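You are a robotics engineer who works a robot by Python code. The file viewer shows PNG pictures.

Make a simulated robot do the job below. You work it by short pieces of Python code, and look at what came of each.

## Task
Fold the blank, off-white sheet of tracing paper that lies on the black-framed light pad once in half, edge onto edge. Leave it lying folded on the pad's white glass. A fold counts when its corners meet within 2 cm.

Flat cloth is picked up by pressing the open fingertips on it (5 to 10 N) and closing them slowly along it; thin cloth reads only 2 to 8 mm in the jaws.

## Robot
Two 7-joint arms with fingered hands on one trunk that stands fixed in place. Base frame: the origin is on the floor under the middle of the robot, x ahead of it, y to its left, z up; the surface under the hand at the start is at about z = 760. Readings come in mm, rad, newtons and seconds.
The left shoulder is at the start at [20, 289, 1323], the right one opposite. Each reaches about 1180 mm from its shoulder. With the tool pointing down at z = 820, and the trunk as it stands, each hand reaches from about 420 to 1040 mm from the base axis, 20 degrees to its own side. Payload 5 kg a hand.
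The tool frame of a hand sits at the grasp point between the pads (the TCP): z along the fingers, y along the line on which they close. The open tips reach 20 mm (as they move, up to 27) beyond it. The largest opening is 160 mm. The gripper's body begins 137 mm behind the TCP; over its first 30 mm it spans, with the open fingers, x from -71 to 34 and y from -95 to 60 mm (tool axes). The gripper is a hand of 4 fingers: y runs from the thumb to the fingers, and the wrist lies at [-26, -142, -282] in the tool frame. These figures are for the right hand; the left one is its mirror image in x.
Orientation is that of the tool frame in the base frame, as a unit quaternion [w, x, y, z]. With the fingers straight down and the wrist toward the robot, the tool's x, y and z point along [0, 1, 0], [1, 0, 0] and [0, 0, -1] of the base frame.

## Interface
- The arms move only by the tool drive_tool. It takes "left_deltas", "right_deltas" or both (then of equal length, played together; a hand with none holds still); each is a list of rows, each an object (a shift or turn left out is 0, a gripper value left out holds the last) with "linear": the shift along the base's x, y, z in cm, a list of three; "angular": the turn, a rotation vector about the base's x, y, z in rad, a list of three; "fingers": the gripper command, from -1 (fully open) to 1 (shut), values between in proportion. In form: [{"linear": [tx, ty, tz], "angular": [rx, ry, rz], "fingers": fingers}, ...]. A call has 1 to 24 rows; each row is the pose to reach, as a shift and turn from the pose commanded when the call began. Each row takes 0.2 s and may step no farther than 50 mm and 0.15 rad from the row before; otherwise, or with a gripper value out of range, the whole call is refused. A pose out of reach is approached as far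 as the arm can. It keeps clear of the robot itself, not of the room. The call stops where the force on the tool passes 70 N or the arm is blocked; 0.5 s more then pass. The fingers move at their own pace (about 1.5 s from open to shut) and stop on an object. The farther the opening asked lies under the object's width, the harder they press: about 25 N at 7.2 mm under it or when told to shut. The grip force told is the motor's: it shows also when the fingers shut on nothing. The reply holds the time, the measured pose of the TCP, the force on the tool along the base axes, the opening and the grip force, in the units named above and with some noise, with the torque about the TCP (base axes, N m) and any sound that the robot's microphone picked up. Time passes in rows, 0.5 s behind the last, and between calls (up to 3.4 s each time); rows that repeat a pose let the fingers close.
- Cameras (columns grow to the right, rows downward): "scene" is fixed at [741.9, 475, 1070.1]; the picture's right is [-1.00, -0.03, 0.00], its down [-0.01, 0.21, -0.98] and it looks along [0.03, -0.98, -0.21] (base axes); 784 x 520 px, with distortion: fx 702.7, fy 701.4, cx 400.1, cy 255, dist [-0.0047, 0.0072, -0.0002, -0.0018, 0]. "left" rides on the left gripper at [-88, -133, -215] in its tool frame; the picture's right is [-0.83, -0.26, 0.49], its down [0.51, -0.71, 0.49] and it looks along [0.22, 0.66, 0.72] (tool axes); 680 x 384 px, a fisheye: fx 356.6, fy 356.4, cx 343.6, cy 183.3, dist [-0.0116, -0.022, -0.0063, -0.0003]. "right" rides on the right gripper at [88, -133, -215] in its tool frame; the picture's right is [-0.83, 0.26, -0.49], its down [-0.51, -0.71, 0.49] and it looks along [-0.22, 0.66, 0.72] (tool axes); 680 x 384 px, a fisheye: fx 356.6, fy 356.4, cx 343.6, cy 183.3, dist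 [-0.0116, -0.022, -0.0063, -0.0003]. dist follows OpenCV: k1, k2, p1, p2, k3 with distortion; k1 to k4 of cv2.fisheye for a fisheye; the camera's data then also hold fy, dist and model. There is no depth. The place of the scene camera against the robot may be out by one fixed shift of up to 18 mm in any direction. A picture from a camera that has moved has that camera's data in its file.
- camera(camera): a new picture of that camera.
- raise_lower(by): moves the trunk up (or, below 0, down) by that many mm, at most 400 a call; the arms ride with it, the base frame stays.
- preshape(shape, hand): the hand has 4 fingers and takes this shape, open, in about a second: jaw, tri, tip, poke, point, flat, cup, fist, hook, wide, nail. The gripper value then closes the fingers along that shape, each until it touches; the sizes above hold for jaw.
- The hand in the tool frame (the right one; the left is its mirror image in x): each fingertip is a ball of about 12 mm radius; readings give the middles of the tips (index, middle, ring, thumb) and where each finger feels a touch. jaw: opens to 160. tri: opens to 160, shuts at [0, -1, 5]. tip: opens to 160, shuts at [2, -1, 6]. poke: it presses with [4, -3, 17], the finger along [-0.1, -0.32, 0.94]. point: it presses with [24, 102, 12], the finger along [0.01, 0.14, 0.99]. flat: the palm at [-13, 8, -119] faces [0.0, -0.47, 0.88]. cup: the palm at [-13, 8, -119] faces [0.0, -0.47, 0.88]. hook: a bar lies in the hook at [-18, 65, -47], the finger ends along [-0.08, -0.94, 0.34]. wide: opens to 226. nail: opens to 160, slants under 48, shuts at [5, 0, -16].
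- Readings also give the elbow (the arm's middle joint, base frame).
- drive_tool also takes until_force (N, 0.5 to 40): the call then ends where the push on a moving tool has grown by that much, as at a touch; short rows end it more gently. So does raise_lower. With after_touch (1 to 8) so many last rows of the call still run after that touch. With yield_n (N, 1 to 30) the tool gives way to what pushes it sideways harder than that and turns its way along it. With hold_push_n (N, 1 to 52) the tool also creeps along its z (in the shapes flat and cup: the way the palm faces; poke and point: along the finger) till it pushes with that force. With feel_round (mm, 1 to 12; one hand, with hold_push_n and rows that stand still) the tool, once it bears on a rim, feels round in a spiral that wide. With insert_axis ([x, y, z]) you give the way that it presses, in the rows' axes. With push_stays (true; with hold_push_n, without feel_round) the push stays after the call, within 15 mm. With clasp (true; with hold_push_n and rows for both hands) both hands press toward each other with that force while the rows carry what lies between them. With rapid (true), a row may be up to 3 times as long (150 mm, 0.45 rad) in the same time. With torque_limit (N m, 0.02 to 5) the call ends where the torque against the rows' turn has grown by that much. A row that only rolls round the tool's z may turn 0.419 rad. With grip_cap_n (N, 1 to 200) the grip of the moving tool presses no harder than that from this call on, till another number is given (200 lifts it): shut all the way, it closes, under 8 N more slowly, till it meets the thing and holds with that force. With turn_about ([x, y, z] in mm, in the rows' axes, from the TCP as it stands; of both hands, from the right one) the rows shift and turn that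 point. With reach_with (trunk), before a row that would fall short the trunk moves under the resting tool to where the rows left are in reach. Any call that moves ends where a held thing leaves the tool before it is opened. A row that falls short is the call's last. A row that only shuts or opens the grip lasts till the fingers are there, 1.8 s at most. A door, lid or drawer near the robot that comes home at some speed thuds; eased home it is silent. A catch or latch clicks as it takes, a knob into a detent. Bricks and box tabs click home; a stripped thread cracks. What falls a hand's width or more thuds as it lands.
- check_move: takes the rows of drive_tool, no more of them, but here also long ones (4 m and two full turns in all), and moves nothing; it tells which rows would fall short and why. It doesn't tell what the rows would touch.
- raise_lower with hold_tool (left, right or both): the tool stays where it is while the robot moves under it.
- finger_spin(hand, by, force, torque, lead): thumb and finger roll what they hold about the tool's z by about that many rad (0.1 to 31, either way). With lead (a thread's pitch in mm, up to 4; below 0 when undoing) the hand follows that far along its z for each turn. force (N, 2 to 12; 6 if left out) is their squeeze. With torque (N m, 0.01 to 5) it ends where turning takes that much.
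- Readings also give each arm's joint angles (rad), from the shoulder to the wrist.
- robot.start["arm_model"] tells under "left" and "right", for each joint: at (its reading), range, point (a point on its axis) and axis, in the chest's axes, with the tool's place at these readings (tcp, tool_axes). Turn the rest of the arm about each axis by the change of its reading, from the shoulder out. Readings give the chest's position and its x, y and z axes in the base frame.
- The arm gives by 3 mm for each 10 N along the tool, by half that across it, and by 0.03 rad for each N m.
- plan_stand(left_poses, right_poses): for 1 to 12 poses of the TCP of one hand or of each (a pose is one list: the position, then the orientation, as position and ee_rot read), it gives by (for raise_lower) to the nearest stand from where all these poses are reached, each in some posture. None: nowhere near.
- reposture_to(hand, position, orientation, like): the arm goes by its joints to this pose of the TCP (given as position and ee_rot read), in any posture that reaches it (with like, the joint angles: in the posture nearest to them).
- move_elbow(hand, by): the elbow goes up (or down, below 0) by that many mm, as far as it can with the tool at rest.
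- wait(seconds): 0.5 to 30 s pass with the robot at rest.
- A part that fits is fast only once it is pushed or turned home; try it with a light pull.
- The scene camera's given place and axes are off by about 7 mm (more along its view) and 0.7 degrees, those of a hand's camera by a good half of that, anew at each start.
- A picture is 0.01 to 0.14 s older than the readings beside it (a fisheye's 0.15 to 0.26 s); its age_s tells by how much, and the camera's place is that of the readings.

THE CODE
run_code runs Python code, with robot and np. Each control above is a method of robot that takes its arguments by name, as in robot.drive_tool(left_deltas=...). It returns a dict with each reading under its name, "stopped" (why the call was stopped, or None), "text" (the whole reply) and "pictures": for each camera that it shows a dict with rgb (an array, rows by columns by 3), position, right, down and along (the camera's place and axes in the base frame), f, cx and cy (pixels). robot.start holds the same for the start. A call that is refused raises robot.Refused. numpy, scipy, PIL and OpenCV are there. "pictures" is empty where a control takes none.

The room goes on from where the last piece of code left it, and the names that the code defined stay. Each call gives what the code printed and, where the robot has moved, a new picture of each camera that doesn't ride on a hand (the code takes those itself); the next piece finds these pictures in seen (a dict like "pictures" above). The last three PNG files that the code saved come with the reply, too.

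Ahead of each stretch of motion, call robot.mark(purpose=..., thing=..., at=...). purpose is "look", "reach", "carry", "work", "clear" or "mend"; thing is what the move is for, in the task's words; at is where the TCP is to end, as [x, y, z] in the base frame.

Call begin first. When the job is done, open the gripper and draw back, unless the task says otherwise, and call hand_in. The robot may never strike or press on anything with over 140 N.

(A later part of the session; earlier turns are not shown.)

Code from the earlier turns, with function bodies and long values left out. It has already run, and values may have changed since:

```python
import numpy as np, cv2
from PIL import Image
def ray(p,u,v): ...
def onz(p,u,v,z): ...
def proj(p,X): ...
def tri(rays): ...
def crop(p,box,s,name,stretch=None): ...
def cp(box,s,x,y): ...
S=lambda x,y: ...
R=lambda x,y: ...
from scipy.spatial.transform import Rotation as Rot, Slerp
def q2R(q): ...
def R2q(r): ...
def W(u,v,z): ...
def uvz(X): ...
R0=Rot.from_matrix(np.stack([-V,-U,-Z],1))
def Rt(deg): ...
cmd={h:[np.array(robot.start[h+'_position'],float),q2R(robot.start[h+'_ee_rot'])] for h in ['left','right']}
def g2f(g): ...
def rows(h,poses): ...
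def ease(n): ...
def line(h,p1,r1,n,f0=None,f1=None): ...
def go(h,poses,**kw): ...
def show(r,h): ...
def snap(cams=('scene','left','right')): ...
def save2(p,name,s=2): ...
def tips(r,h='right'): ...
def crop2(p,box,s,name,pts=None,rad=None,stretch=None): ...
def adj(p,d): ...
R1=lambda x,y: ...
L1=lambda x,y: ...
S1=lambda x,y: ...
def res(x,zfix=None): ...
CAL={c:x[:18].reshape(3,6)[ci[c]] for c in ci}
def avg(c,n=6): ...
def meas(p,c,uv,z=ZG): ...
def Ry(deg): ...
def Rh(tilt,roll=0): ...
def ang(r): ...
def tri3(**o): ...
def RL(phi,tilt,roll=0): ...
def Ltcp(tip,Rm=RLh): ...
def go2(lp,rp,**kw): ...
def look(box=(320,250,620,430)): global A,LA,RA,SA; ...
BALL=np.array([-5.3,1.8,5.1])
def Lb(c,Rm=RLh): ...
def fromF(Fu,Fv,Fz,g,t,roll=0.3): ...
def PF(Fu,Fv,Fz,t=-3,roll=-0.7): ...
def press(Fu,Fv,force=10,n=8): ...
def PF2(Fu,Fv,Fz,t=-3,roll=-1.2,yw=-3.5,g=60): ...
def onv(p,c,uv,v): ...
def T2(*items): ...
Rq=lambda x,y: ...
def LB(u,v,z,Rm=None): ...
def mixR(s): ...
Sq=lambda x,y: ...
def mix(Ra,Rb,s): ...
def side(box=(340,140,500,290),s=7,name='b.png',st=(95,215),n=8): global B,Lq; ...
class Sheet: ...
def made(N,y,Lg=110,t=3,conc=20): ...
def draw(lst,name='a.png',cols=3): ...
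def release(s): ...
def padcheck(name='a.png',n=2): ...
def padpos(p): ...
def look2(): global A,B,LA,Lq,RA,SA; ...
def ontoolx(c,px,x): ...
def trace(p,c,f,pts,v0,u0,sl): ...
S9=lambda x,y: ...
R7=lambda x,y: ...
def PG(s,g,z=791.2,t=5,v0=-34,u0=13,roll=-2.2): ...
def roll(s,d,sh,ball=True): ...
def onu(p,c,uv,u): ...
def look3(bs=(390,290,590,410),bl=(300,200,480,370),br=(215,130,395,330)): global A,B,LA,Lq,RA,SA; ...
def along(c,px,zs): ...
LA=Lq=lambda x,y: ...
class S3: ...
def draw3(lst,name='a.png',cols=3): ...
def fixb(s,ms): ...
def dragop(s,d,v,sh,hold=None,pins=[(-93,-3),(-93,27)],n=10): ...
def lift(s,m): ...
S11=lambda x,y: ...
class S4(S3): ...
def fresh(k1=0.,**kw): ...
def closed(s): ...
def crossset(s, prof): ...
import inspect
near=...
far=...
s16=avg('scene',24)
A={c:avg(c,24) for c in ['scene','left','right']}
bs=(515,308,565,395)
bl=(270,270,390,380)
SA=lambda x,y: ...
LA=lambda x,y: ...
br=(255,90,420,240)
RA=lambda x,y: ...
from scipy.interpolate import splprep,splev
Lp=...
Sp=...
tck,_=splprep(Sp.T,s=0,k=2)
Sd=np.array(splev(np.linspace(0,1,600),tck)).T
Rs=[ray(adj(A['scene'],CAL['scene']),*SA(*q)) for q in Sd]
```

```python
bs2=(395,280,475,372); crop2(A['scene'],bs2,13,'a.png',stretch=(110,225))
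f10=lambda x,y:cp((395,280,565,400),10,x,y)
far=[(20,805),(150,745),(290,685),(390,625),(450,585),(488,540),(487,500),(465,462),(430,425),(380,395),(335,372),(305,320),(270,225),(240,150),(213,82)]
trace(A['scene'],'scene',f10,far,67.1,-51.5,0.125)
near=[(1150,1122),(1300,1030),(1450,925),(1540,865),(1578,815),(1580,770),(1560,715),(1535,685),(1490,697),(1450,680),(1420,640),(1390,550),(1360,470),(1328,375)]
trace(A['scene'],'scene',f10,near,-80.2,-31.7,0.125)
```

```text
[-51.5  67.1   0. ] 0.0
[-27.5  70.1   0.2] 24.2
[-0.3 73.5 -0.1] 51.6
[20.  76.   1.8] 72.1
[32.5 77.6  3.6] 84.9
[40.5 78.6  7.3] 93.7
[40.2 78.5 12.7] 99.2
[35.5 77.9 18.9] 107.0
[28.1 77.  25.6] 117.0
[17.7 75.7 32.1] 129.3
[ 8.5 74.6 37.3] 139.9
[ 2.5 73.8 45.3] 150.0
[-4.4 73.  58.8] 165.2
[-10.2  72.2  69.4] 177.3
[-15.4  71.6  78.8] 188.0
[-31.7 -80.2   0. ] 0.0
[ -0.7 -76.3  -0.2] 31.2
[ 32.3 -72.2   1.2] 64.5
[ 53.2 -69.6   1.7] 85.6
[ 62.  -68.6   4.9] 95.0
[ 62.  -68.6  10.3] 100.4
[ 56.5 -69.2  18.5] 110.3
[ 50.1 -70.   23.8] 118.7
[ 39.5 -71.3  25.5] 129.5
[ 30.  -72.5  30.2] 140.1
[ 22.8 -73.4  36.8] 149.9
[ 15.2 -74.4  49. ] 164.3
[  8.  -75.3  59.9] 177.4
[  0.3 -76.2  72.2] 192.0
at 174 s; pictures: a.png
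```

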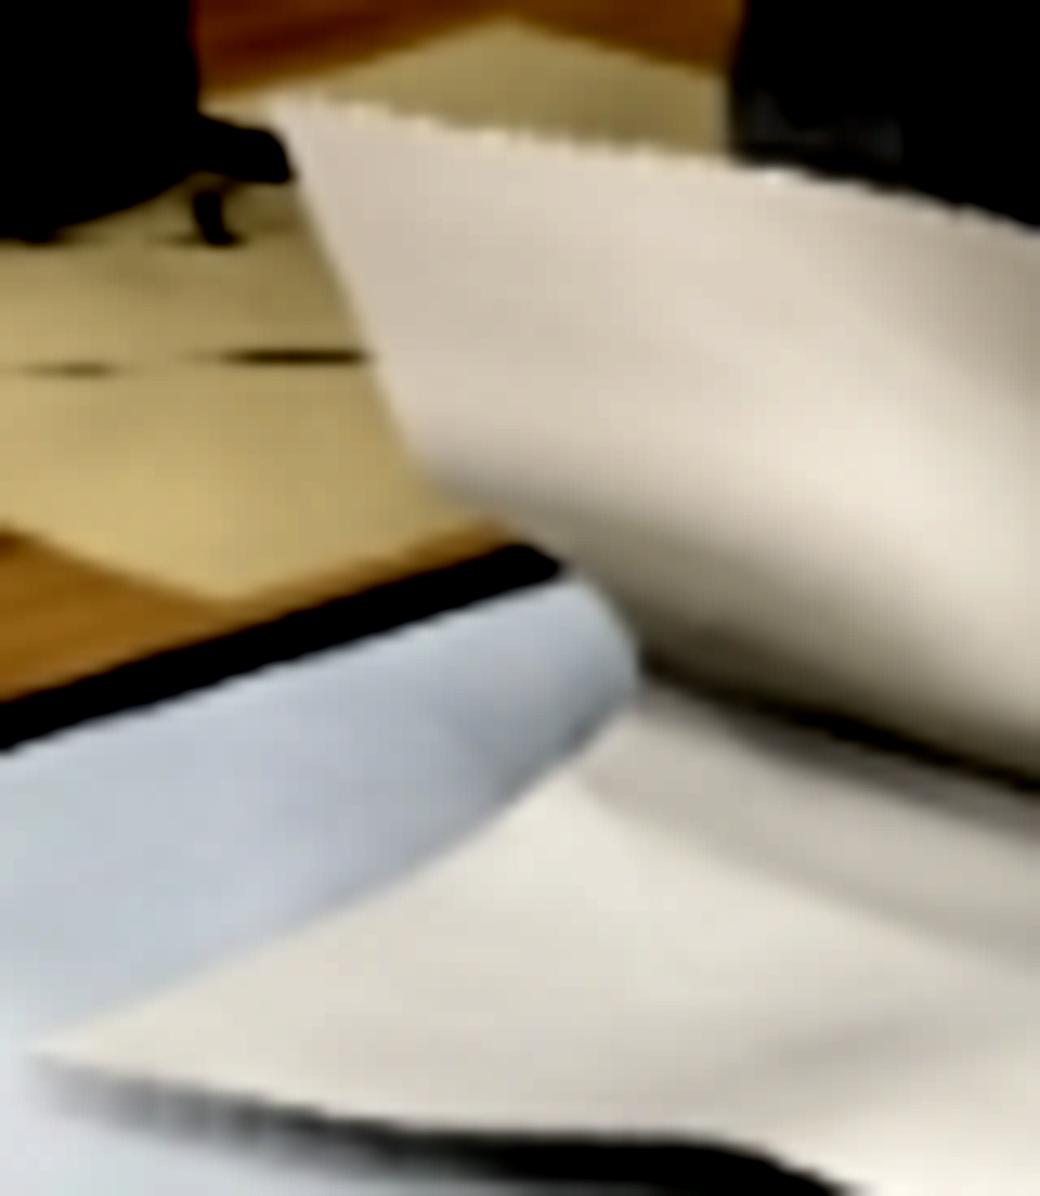

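```python
import types
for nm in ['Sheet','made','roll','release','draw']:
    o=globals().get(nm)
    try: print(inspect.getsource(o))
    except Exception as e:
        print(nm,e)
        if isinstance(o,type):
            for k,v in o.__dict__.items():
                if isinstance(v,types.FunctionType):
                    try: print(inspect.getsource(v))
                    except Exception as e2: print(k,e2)
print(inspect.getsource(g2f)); print(BALL, R0.as_matrix())
# free edge of the flap
Sp=np.array([(213,82),(400,105),(600,135),(750,168),(850,200),(950,245),(1050,293),(1180,330),(1328,375)],float)
tck,_=splprep(Sp.T,s=0,k=2); Sd=np.array(splev(np.linspace(0,1,600),tck)).T
Rs=[ray(adj(A['scene'],CAL['scene']),*f10(*q)) for q in Sd]
for q in [(900,207),(1000,248),(1090,292)]:
    rl=ray(adj(A['right'],CAL['right']),*RA(*q)); sd=[]
    for o,d in Rs:
        n=np.cross(d,rl[1]); n/=np.linalg.norm(n); sd.append((o-rl[0])@n)
    sd=np.array(sd); idx=np.where(sd[:-1]*sd[1:]<=0)[0]
    print(q,[(uvz(tri([rl,Rs[i]])[0]).tolist(),Sd[i].round().tolist()) for i in idx])
```

```text
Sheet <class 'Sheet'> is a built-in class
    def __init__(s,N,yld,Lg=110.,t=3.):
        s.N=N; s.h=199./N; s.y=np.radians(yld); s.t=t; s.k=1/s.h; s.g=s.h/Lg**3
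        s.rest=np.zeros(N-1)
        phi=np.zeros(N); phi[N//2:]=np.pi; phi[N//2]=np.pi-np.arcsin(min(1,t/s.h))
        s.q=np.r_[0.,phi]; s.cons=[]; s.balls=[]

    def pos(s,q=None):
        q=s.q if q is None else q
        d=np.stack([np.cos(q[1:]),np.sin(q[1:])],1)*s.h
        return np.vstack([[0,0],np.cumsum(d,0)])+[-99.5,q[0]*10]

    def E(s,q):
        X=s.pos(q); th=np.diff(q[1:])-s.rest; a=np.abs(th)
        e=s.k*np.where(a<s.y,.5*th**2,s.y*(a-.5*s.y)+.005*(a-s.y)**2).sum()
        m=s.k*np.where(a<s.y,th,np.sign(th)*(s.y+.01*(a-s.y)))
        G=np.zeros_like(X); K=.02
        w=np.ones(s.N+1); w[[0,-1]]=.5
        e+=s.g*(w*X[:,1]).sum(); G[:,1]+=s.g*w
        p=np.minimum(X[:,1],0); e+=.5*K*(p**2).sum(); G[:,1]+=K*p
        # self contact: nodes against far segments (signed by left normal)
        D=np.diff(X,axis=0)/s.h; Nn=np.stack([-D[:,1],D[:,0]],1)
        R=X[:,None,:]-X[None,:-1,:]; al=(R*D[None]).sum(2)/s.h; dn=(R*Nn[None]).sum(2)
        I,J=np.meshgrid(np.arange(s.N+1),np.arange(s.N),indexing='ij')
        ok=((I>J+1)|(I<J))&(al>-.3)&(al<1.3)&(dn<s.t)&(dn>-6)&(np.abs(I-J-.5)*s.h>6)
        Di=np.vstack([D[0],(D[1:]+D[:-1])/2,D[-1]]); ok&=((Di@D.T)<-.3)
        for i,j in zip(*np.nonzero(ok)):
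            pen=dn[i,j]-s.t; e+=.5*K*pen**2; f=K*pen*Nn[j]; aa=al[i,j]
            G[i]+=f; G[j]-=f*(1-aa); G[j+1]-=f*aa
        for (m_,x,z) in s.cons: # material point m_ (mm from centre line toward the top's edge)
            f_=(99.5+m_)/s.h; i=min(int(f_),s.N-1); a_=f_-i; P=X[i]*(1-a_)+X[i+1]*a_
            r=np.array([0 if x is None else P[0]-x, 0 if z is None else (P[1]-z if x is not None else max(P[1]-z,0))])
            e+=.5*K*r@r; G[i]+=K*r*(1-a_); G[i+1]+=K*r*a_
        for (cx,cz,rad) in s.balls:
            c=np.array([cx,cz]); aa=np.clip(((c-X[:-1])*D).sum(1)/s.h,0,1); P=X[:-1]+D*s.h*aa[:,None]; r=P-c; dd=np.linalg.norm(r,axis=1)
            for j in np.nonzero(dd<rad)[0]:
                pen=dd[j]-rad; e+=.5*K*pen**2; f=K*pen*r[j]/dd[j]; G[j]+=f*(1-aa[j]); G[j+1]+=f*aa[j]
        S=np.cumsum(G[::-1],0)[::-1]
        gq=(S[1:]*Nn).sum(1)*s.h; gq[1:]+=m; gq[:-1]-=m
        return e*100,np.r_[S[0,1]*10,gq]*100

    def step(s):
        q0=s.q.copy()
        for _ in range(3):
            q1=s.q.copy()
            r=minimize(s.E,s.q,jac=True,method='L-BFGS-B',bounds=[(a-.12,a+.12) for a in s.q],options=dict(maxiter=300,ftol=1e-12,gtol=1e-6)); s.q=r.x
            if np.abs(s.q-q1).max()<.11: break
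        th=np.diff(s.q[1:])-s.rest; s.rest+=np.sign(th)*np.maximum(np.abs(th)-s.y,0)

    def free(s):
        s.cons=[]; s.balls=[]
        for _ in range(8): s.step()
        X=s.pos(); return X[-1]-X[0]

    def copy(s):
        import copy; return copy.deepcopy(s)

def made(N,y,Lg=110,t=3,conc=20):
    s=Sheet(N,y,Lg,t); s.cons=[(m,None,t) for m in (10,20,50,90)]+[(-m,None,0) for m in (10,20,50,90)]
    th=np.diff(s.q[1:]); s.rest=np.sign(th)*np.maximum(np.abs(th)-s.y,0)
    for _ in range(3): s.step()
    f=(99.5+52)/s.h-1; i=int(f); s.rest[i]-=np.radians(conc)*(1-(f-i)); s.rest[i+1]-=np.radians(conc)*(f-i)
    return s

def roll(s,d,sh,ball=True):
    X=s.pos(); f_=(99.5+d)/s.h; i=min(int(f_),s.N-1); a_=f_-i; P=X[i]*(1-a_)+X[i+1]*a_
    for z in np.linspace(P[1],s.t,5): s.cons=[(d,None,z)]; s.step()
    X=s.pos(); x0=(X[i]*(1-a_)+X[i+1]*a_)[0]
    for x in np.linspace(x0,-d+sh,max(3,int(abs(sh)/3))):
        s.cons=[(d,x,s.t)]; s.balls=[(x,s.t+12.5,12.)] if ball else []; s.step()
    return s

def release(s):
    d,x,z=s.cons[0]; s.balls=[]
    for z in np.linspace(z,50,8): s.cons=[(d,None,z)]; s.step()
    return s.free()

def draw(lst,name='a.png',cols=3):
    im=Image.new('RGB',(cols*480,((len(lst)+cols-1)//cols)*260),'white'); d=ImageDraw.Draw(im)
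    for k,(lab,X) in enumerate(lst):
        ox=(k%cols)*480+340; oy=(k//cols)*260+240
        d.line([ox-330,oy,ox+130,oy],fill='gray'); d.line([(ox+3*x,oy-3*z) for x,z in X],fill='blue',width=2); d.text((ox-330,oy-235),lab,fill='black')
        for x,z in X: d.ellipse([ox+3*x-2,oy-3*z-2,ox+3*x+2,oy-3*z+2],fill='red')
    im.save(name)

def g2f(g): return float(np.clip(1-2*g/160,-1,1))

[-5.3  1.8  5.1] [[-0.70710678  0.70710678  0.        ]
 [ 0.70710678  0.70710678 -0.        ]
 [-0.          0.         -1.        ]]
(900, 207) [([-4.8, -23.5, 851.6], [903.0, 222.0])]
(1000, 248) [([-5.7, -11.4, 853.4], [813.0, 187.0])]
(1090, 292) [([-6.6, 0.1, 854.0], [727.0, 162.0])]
at 174 s; pictures: none, as the robot has not moved
```

```python
def cur(kind,y=60,Lg=85):
    s=Sheet(12,y,Lg,2.)
    s.rest[:]=0; s.rest[4]=np.radians(5); s.rest[5]=np.radians(176-y)
    if kind=='far': s.rest[6]=np.radians(8); s.rest[8]=np.radians(-35)
    else: s.rest[6]=np.radians(52); s.rest[7]=np.radians(-40); s.rest[8]=np.radians(-25)
    s.q=np.r_[0,0,np.cumsum(s.rest)]; s.free(); return s
def gripc(x,z,t,sp=86):
    d=np.array([np.sin(np.radians(-t)),-np.cos(np.radians(-t))]); n=np.array([-d[1],d[0]])
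    P=np.array([x,z]); a=P-d*6; b=P+d*2
    return [(-92,None,0),(sp+6,a[0],a[1]),(sp-2,b[0],b[1])],[tuple(P-n*13.5)+(12.,),tuple(P+n*13.5)+(12.,)]
def runG(s,way,sp=86,out=None,tag=''):
    for (a,b) in zip(way[:-1],way[1:]):
        n=int(max(2,np.hypot(b[0]-a[0],b[1]-a[1])/4))
        for k in range(1,n+1):
            w=np.array(a)+(np.array(b)-np.array(a))*k/n; s.cons,s.balls=gripc(*w,sp=sp); s.step()
        if out is not None: out.append((tag+str(np.round(b))+str(np.degrees(s.rest[3:]).round().astype(int)),s.pos()))
def ruler(s,path,out=None,tag=''):
    b0=list(s.balls[:2])
    for (a,b) in zip(path[:-1],path[1:]):
        n=int(max(2,np.hypot(b[0]-a[0],b[1]-a[1])/3))
        for k in range(1,n+1):
            w=np.array(a)+(np.array(b)-np.array(a))*k/n; s.balls=b0+[(w[0],w[1]+12,12.)]; s.step()
        if out is not None: out.append((tag+'rul'+str(np.round(b))+str(np.degrees(s.rest[3:]).round().astype(int)),s.pos()))
out=[]
for kind in ('far','near'):
    s=cur(kind); X=s.pos(); out.append((kind,X)); P=X[-1]+(X[-2]-X[-1])*13.5/16.6
    runG(s,[(P[0],P[1],-28),(-25,70,-30),(-12,45,-25),(-14,21,-22)],out=out)
    s.cons.append((-27,None,0))
    ruler(s,[(15,45),(20,20),(26,6)],out=out)
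draw(out,'a.png',3)
```

```text
at 174 s; pictures: a.png
```

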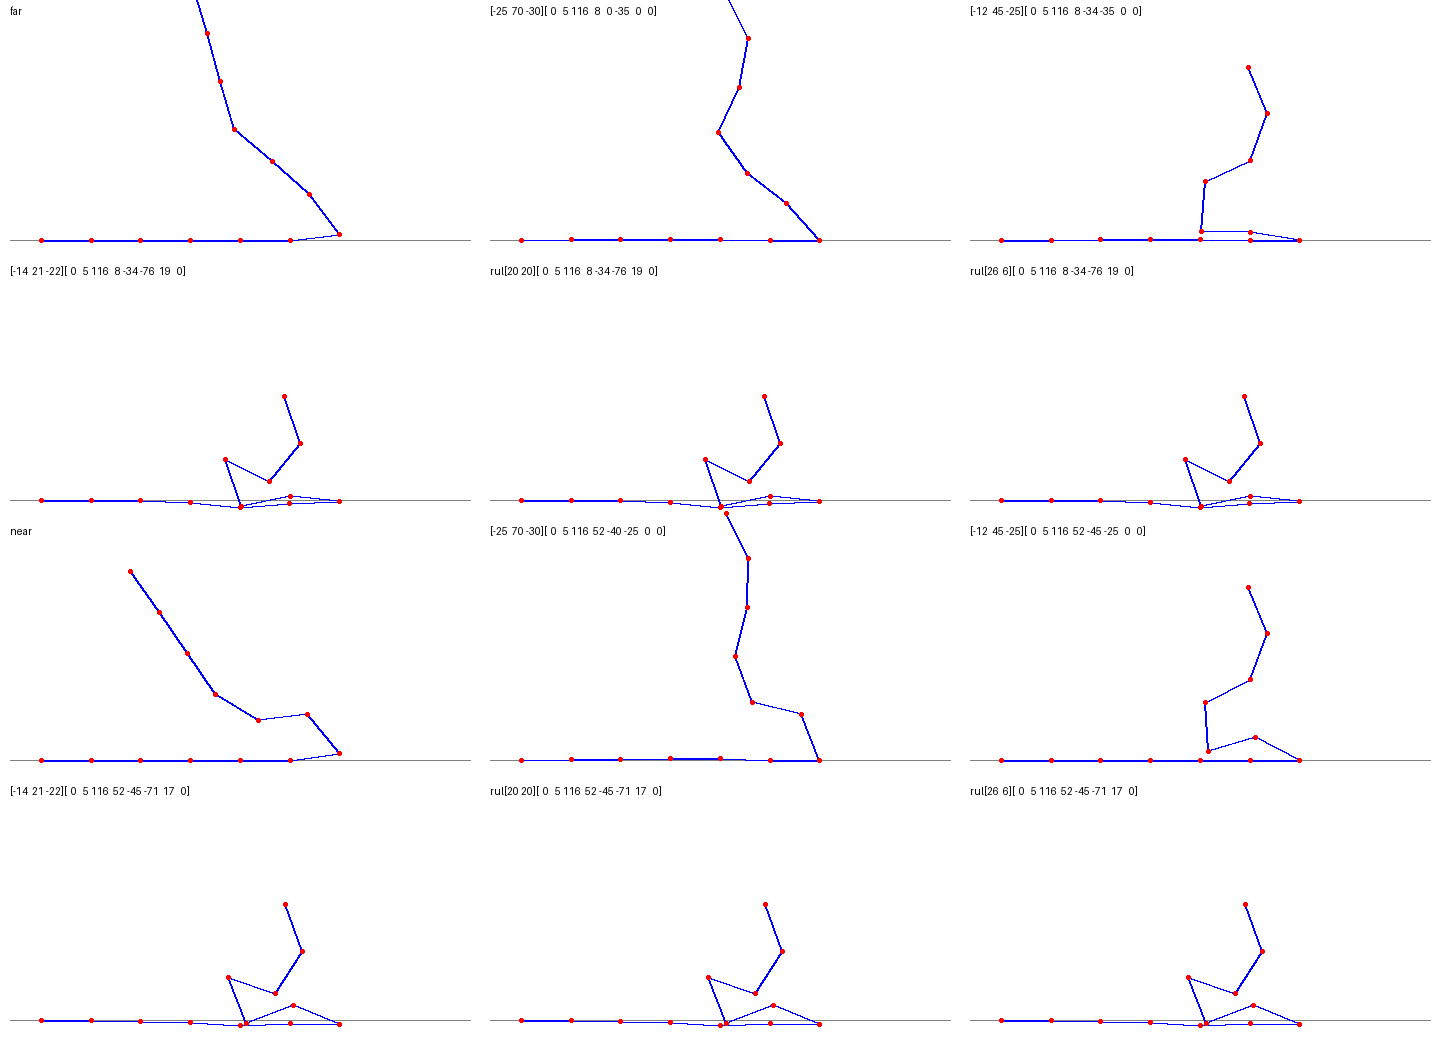

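```python
out=[]
for kind in ('far','near'):
    s=cur(kind); X=s.pos(); P=X[-1]+(X[-2]-X[-1])*13.5/16.6
    runG(s,[(P[0],P[1],-28),(-5,82,-35),(35,68,-45),(40,48,-45),(15,32,-40),(-14,23,-30)],out=out)
    s.cons.append((-27,None,0))
    ruler(s,[(20,45),(23,20),(26,6)],out=out)
    s.free(); out.append(('free',s.pos()))
draw(out,'a.png',4)
```

```text
at 174 s; pictures: a.png
```

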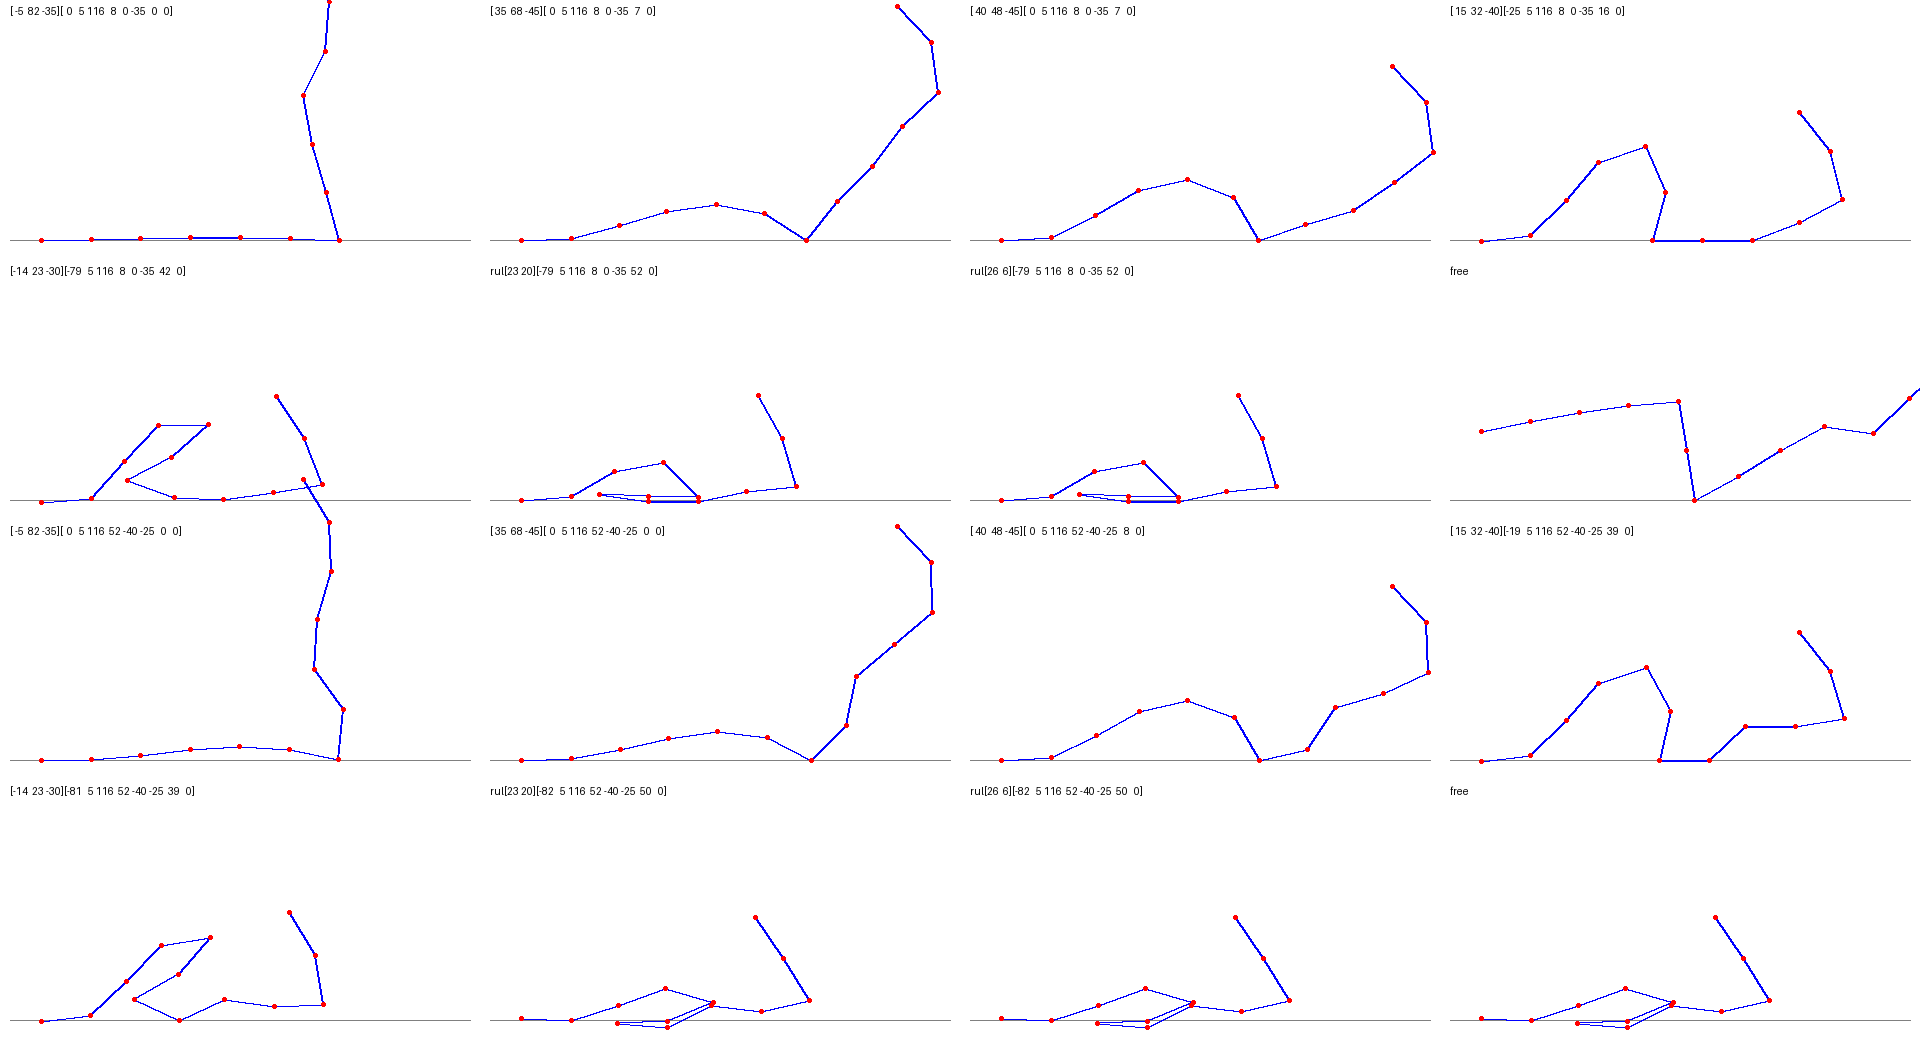

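```python
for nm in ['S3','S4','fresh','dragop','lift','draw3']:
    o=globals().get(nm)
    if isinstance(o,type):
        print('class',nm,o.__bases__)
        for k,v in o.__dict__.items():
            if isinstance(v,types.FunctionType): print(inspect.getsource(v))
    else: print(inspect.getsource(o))
import os; print(os.cpu_count())
for m in ['numba','mujoco','torch','jax']:
    try: __import__(m); print(m,'ok')
    except Exception as e: print(m,'no')
```

```text
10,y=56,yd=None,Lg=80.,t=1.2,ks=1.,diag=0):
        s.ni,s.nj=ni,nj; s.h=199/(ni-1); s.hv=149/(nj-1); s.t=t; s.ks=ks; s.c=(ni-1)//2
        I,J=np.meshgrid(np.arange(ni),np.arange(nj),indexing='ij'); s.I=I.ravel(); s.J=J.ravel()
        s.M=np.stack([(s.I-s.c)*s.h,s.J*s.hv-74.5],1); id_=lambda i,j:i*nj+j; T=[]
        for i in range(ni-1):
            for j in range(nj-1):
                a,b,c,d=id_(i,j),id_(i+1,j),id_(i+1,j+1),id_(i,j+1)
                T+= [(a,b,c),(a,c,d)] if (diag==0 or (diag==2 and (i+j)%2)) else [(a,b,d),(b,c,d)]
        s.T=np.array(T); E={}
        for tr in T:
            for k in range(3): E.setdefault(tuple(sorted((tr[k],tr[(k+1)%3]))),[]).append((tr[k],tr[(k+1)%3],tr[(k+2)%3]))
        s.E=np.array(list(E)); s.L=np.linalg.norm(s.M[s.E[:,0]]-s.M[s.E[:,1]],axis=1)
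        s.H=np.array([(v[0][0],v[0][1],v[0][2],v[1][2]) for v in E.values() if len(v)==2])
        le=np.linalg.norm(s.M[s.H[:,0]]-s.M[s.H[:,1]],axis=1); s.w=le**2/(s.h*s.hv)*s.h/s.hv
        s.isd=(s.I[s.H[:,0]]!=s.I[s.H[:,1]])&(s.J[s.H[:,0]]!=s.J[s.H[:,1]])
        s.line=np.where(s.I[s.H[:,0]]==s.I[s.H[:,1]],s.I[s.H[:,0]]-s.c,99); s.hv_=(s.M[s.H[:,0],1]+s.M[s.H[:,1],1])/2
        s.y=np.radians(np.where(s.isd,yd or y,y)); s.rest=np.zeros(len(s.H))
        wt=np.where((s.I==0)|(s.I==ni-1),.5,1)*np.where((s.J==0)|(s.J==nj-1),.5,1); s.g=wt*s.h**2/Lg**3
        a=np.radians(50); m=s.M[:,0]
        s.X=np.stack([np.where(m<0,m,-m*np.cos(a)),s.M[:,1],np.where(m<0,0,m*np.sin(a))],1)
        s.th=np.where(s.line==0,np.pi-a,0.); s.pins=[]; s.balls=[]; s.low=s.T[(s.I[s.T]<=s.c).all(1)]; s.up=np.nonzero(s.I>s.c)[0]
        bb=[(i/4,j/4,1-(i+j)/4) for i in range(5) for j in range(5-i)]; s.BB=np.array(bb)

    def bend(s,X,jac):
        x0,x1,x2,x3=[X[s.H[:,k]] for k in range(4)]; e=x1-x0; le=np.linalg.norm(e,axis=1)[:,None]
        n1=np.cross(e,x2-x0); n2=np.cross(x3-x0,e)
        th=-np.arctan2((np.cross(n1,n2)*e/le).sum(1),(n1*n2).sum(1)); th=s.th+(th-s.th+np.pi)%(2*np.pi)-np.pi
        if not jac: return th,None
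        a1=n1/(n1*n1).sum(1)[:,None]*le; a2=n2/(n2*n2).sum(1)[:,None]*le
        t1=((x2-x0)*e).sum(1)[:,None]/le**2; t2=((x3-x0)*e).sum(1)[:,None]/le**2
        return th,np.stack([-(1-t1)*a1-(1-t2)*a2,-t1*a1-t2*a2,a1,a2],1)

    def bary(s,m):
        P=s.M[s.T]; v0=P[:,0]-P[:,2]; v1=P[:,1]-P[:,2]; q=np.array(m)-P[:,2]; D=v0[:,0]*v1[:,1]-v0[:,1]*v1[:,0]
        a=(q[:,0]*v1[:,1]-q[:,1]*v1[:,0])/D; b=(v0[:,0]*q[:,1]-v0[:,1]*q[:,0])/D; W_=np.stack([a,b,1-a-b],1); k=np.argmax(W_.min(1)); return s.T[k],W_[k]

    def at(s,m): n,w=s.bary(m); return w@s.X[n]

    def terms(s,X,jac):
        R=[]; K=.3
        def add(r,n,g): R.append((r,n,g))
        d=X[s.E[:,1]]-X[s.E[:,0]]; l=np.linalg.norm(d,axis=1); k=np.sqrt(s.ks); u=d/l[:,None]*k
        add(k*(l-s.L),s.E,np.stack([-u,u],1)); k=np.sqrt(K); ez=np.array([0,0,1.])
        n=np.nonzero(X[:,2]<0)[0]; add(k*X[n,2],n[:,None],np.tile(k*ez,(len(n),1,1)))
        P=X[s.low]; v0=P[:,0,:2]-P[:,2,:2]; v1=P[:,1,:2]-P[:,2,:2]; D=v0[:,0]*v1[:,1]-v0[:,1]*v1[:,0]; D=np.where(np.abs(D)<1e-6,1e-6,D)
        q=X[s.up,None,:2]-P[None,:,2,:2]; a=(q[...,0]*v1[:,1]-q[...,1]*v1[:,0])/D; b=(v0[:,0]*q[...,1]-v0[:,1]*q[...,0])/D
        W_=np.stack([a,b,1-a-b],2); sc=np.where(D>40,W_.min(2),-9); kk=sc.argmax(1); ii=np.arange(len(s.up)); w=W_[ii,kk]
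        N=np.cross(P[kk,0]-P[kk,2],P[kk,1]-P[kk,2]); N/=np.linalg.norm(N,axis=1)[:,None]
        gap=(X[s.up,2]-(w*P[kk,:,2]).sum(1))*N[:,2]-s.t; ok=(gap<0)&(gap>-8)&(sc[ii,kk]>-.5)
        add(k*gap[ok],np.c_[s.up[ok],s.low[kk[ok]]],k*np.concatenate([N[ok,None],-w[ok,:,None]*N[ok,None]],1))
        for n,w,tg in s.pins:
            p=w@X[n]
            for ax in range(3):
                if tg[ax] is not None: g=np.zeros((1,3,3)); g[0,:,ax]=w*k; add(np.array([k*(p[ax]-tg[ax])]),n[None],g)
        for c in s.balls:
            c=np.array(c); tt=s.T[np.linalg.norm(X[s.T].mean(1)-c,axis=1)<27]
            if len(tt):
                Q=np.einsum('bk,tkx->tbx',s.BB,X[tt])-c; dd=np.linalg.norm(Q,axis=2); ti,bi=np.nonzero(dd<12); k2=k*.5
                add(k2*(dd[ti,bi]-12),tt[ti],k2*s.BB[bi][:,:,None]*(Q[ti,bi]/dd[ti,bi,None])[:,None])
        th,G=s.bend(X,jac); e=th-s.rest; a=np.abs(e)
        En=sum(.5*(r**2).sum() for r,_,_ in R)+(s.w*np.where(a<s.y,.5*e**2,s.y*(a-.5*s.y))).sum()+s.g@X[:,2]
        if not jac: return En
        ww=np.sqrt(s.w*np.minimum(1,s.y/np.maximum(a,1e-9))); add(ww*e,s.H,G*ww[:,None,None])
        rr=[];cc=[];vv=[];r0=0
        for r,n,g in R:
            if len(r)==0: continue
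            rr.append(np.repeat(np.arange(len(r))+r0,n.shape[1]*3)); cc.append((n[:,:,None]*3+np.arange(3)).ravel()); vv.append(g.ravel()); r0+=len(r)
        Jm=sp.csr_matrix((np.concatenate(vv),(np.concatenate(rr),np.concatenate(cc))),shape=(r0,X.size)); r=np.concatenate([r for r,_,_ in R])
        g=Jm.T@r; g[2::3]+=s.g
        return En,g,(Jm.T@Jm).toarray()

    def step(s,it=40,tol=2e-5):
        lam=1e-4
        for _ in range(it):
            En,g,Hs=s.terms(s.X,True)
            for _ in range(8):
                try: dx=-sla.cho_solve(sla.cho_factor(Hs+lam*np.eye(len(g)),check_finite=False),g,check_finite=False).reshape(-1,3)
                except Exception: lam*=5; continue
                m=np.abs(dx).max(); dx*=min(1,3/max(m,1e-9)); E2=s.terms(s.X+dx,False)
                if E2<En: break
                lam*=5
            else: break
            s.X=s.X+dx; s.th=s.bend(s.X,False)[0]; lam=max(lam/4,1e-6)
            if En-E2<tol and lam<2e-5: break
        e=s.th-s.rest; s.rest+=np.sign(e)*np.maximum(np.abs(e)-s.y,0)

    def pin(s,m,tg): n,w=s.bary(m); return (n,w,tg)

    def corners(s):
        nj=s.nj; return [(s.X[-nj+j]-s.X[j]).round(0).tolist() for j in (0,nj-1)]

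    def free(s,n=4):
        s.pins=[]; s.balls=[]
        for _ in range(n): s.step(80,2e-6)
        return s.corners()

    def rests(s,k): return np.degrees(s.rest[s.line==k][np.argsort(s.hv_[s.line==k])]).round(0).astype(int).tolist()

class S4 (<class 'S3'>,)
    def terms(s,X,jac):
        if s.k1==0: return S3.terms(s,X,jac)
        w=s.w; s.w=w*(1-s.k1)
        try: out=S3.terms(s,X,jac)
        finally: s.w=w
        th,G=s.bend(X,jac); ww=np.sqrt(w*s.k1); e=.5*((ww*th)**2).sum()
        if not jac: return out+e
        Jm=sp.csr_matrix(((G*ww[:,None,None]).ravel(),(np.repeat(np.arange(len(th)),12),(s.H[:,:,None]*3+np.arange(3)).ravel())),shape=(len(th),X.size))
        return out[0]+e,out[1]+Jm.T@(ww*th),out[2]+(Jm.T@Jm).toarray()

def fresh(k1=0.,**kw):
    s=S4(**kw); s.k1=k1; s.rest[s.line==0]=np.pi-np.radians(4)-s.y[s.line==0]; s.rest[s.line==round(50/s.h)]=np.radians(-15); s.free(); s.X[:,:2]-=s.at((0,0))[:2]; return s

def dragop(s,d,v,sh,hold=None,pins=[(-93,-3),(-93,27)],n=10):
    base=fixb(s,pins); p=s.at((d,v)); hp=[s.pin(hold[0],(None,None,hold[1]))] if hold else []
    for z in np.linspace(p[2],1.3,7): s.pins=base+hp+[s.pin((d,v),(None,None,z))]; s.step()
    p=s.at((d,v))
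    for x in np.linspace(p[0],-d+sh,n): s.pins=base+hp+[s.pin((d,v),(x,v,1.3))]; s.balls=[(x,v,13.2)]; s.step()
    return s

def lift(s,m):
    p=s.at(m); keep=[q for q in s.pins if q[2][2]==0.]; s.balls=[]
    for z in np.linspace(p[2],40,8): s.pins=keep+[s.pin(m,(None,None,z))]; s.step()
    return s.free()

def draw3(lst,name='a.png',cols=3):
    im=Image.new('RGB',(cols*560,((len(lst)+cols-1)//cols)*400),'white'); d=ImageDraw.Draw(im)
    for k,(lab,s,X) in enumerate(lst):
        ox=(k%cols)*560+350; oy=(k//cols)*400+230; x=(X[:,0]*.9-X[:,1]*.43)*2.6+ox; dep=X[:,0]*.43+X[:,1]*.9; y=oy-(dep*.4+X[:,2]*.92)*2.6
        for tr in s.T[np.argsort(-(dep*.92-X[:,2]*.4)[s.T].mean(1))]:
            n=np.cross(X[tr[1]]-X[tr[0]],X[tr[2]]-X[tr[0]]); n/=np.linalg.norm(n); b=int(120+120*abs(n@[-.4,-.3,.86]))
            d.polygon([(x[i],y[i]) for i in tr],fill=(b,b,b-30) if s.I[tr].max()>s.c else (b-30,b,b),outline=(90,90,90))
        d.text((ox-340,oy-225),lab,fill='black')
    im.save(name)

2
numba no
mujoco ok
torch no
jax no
at 174 s; pictures: none, as the robot has not moved
```

```python
import copy,time
def now3(**kw):
    s=S4(**kw); s.k1=0; s.rest[s.line==0]=np.pi-np.radians(4)-s.y[s.line==0]
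    s.rest[s.line==round(50/s.h)]=np.radians(-38)
    nz=s.hv_<-30
    s.rest[(s.line==1)&nz]=np.radians(56); s.rest[(s.line==2)&nz]=np.radians(-56)
    s.free(); s.X[:,:2]-=s.at((0,0))[:2]; return s
def grip3(s,x,z,t,sp_,v):
    d=np.array([np.sin(np.radians(-t)),0,-np.cos(np.radians(-t))]); n=np.array([-d[2],0,d[0]]); P=np.array([x,v,z]); ey=np.array([0,1.,0])
    pins=[s.pin((sp_,v+dv),tuple(P+ey*dv)) for dv in (-6,10)]+[s.pin((sp_+4,v),tuple(P-d*4))]
    balls=[tuple(P-n*12.8+ey*dv-d*dz) for dv,dz in ((-10,0),(19,0),(48,5))]+[tuple(P+n*12.8)]
    return pins,balls
def run3(s,way,sp_,v,base,out=None,ds=4):
    for a,b in zip(way[:-1],way[1:]):
        n=int(max(2,np.hypot(b[0]-a[0],b[1]-a[1])/ds,abs(b[2]-a[2])/6))
        for k in range(1,n+1):
            w=np.array(a)+(np.array(b)-np.array(a))*k/n; p,s.balls=grip3(s,*w,sp_,v); s.pins=base+p; s.step(25)
        if out is not None: out.append((str(np.round(b))+'\n'+'\n'.join(str(k)+str(s.rests(k)) for k in range(-1,5)),s,s.X.copy()))
t0=time.time(); s0=now3(y=58); print(s0.corners(),time.time()-t0)
s=copy.deepcopy(s0); out=[('now',s,s.X.copy())]; P=s.at((56,-18))
base=[s.pin((-85,-10),tuple(s.at((-85,-10))[:2])+(0.,))]
run3(s,[(P[0],P[2],-28),(0,55,-5),(35,42,15),(45,24,10),(42,18,-15),(30,18,-35),(24,20,-42)],56,-18,base,out)
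print(time.time()-t0); sw=copy.deepcopy(s)
draw3(out,'a.png',3)
```

```text
[[66.0, -3.0, 82.0], [64.0, -4.0, 89.0]] 0.09343695640563965
1.391951560974121
at 174 s; pictures: a.png
```

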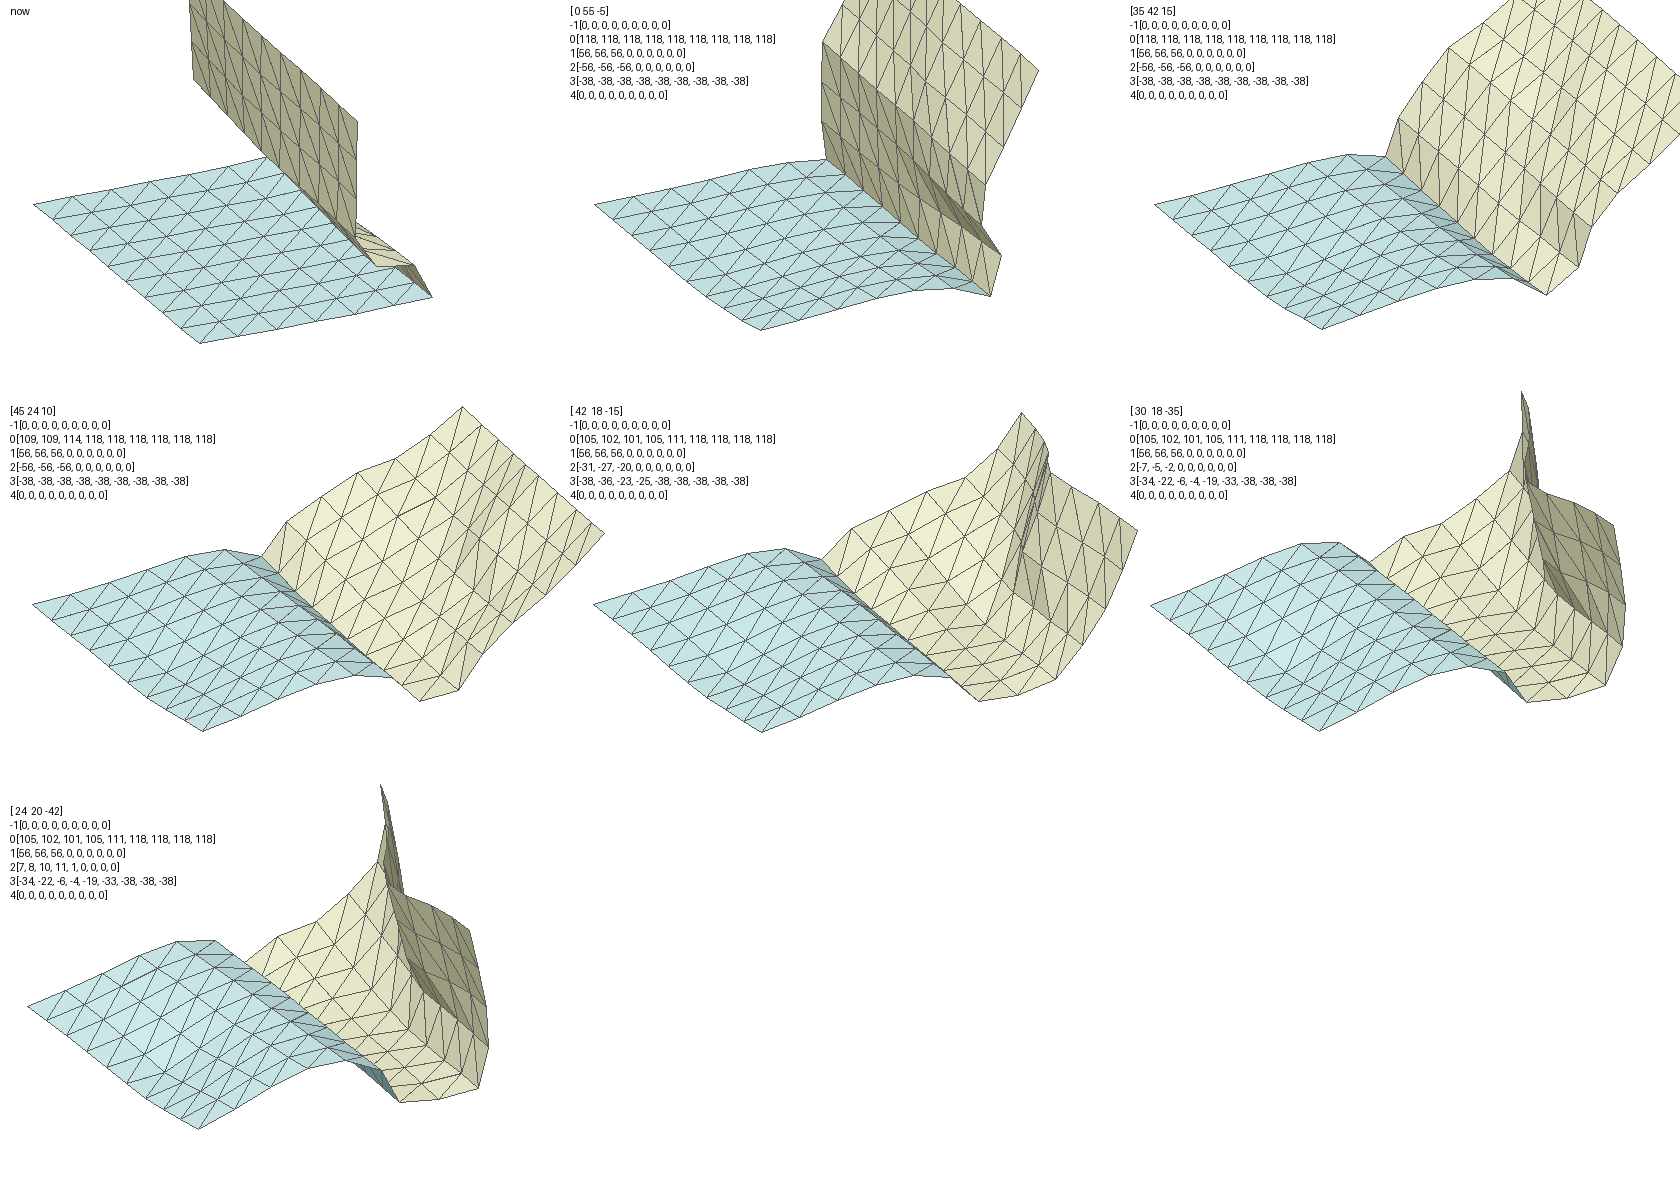

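```python
def lerp(p0,R0_,p1,R1,n,f=None,ease=True):
    w=(R1*R0_.inv()).as_rotvec(); o=[]
    for i in range(1,n+1):
        a=i/n; a=(0.5-0.5*np.cos(np.pi*a))*0.5+a*0.5 if ease else a
        o.append((p0+(p1-p0)*a,Rot.from_rotvec(w*a)*R0_,f))
    return o
pr=PF2(120,110,905,t=-10,roll=0,yw=7,g=100)
robot.mark(purpose="clear",thing="right hand, out of the left hand's way",at=[float(x) for x in pr[0]])
r=go('right',lerp(*cmd['right'],pr[0],pr[1],6,pr[2]))
robot.mark(purpose="reach",thing="flap of the tracing paper, with the flat hand",at=[float(x) for x in cmd['left'][0]])
r=robot.preshape(shape='flat',hand='left'); show(r,'left'); print(r['text'])
A={c:avg(c,4) for c in ['scene','left','right']}
for c,n in (('scene','a.png'),('left','b.png'),('right','c.png')):
    im=Image.fromarray(A[c]['rgb']); im=im.resize((im.width*2,im.height*2),Image.BICUBIC); im.save(n)
```

```text
t 176.2 stopped None uvz [179.8 116.  920.8] F [-0.3, 0.4, 0.8] T [-0.06, -0.01, -0.01] gap 97.5 grip 0.1
 tips tool [[10.2, 62.4, 5.8], [-18.6, 62.0, 6.1], [-47.8, 63.2, 1.5], [0.5, -63.6, 4.5]]
 tips uvz [[121.1, 98.4, 904.4], [117.9, 127.0, 904.1], [112.4, 155.7, 908.4], [242.8, 123.4, 927.3]]
t 177.1 stopped None uvz [ 67.2 -64.1 828.1] F [-0.3, 0.2, 1.3] T [-0.07, -0.03, 0.01] gap 0.2 grip 0.0
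 tips tool [[-17.9, 146.0, -29.7], [19.4, 159.0, -21.6], [56.9, 148.9, -30.7], [-68.4, 86.4, -73.1]]
 tips uvz [[97.2, 34.8, 936.9], [62.1, 54.6, 937.7], [23.2, 45.8, 939.1], [138.2, -44.6, 938.0]]
t: 177.1
left_position: [597.6, -279.2, 828.1]
left_ee_rot: [0.288, 0.901, 0.31, 0.097]
left_wrist_force: [-0.3, 0.2, 1.3]
left_ft_torque: [-0.07, -0.03, 0.01]
left_finger_gap: 0.2
left_gripper_force: 0.0
left_shape: flat
left_fingertips: [[-17.9, 146.0, -29.7], [19.4, 159.0, -21.6], [56.9, 148.9, -30.7], [-68.4, 86.4, -73.1]]
left_joint angles: [1.166, 0.204, 1.225, 1.709, -0.422, 0.714, -1.4]
left_elbow: [424.7, 346.4, 1136.6]
right_position: [645.2, -486.5, 920.6]
right_ee_rot: [-0.029, 0.325, 0.942, -0.083]
right_wrist_force: [0.2, -0.1, -1.0]
right_ft_torque: [0.02, 0.0, 0.03]
right_finger_gap: 97.5
right_gripper_force: 0.0
right_shape: jaw
right_fingertips: [[10.2, 62.4, 5.8], [-18.6, 62.0, 6.1], [-47.8, 63.2, 1.5], [0.5, -63.6, 4.5]]
right_joint angles: [2.218, 0.202, -0.454, 1.667, -1.993, 0.792, 0.869]
right_elbow: [385.4, -394.3, 1559.5]
trunk travel left (down, up): [-324.0, 366.0]
chest position: [35.7, -3.1, 1323.8]
chest axes: [[0.9996, 0.0, -0.027], [0.0001, 1.0, 0.003], [0.027, -0.003, 0.9996]]
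at 177 s; pictures: scene, a.png, b.png, c.png
```

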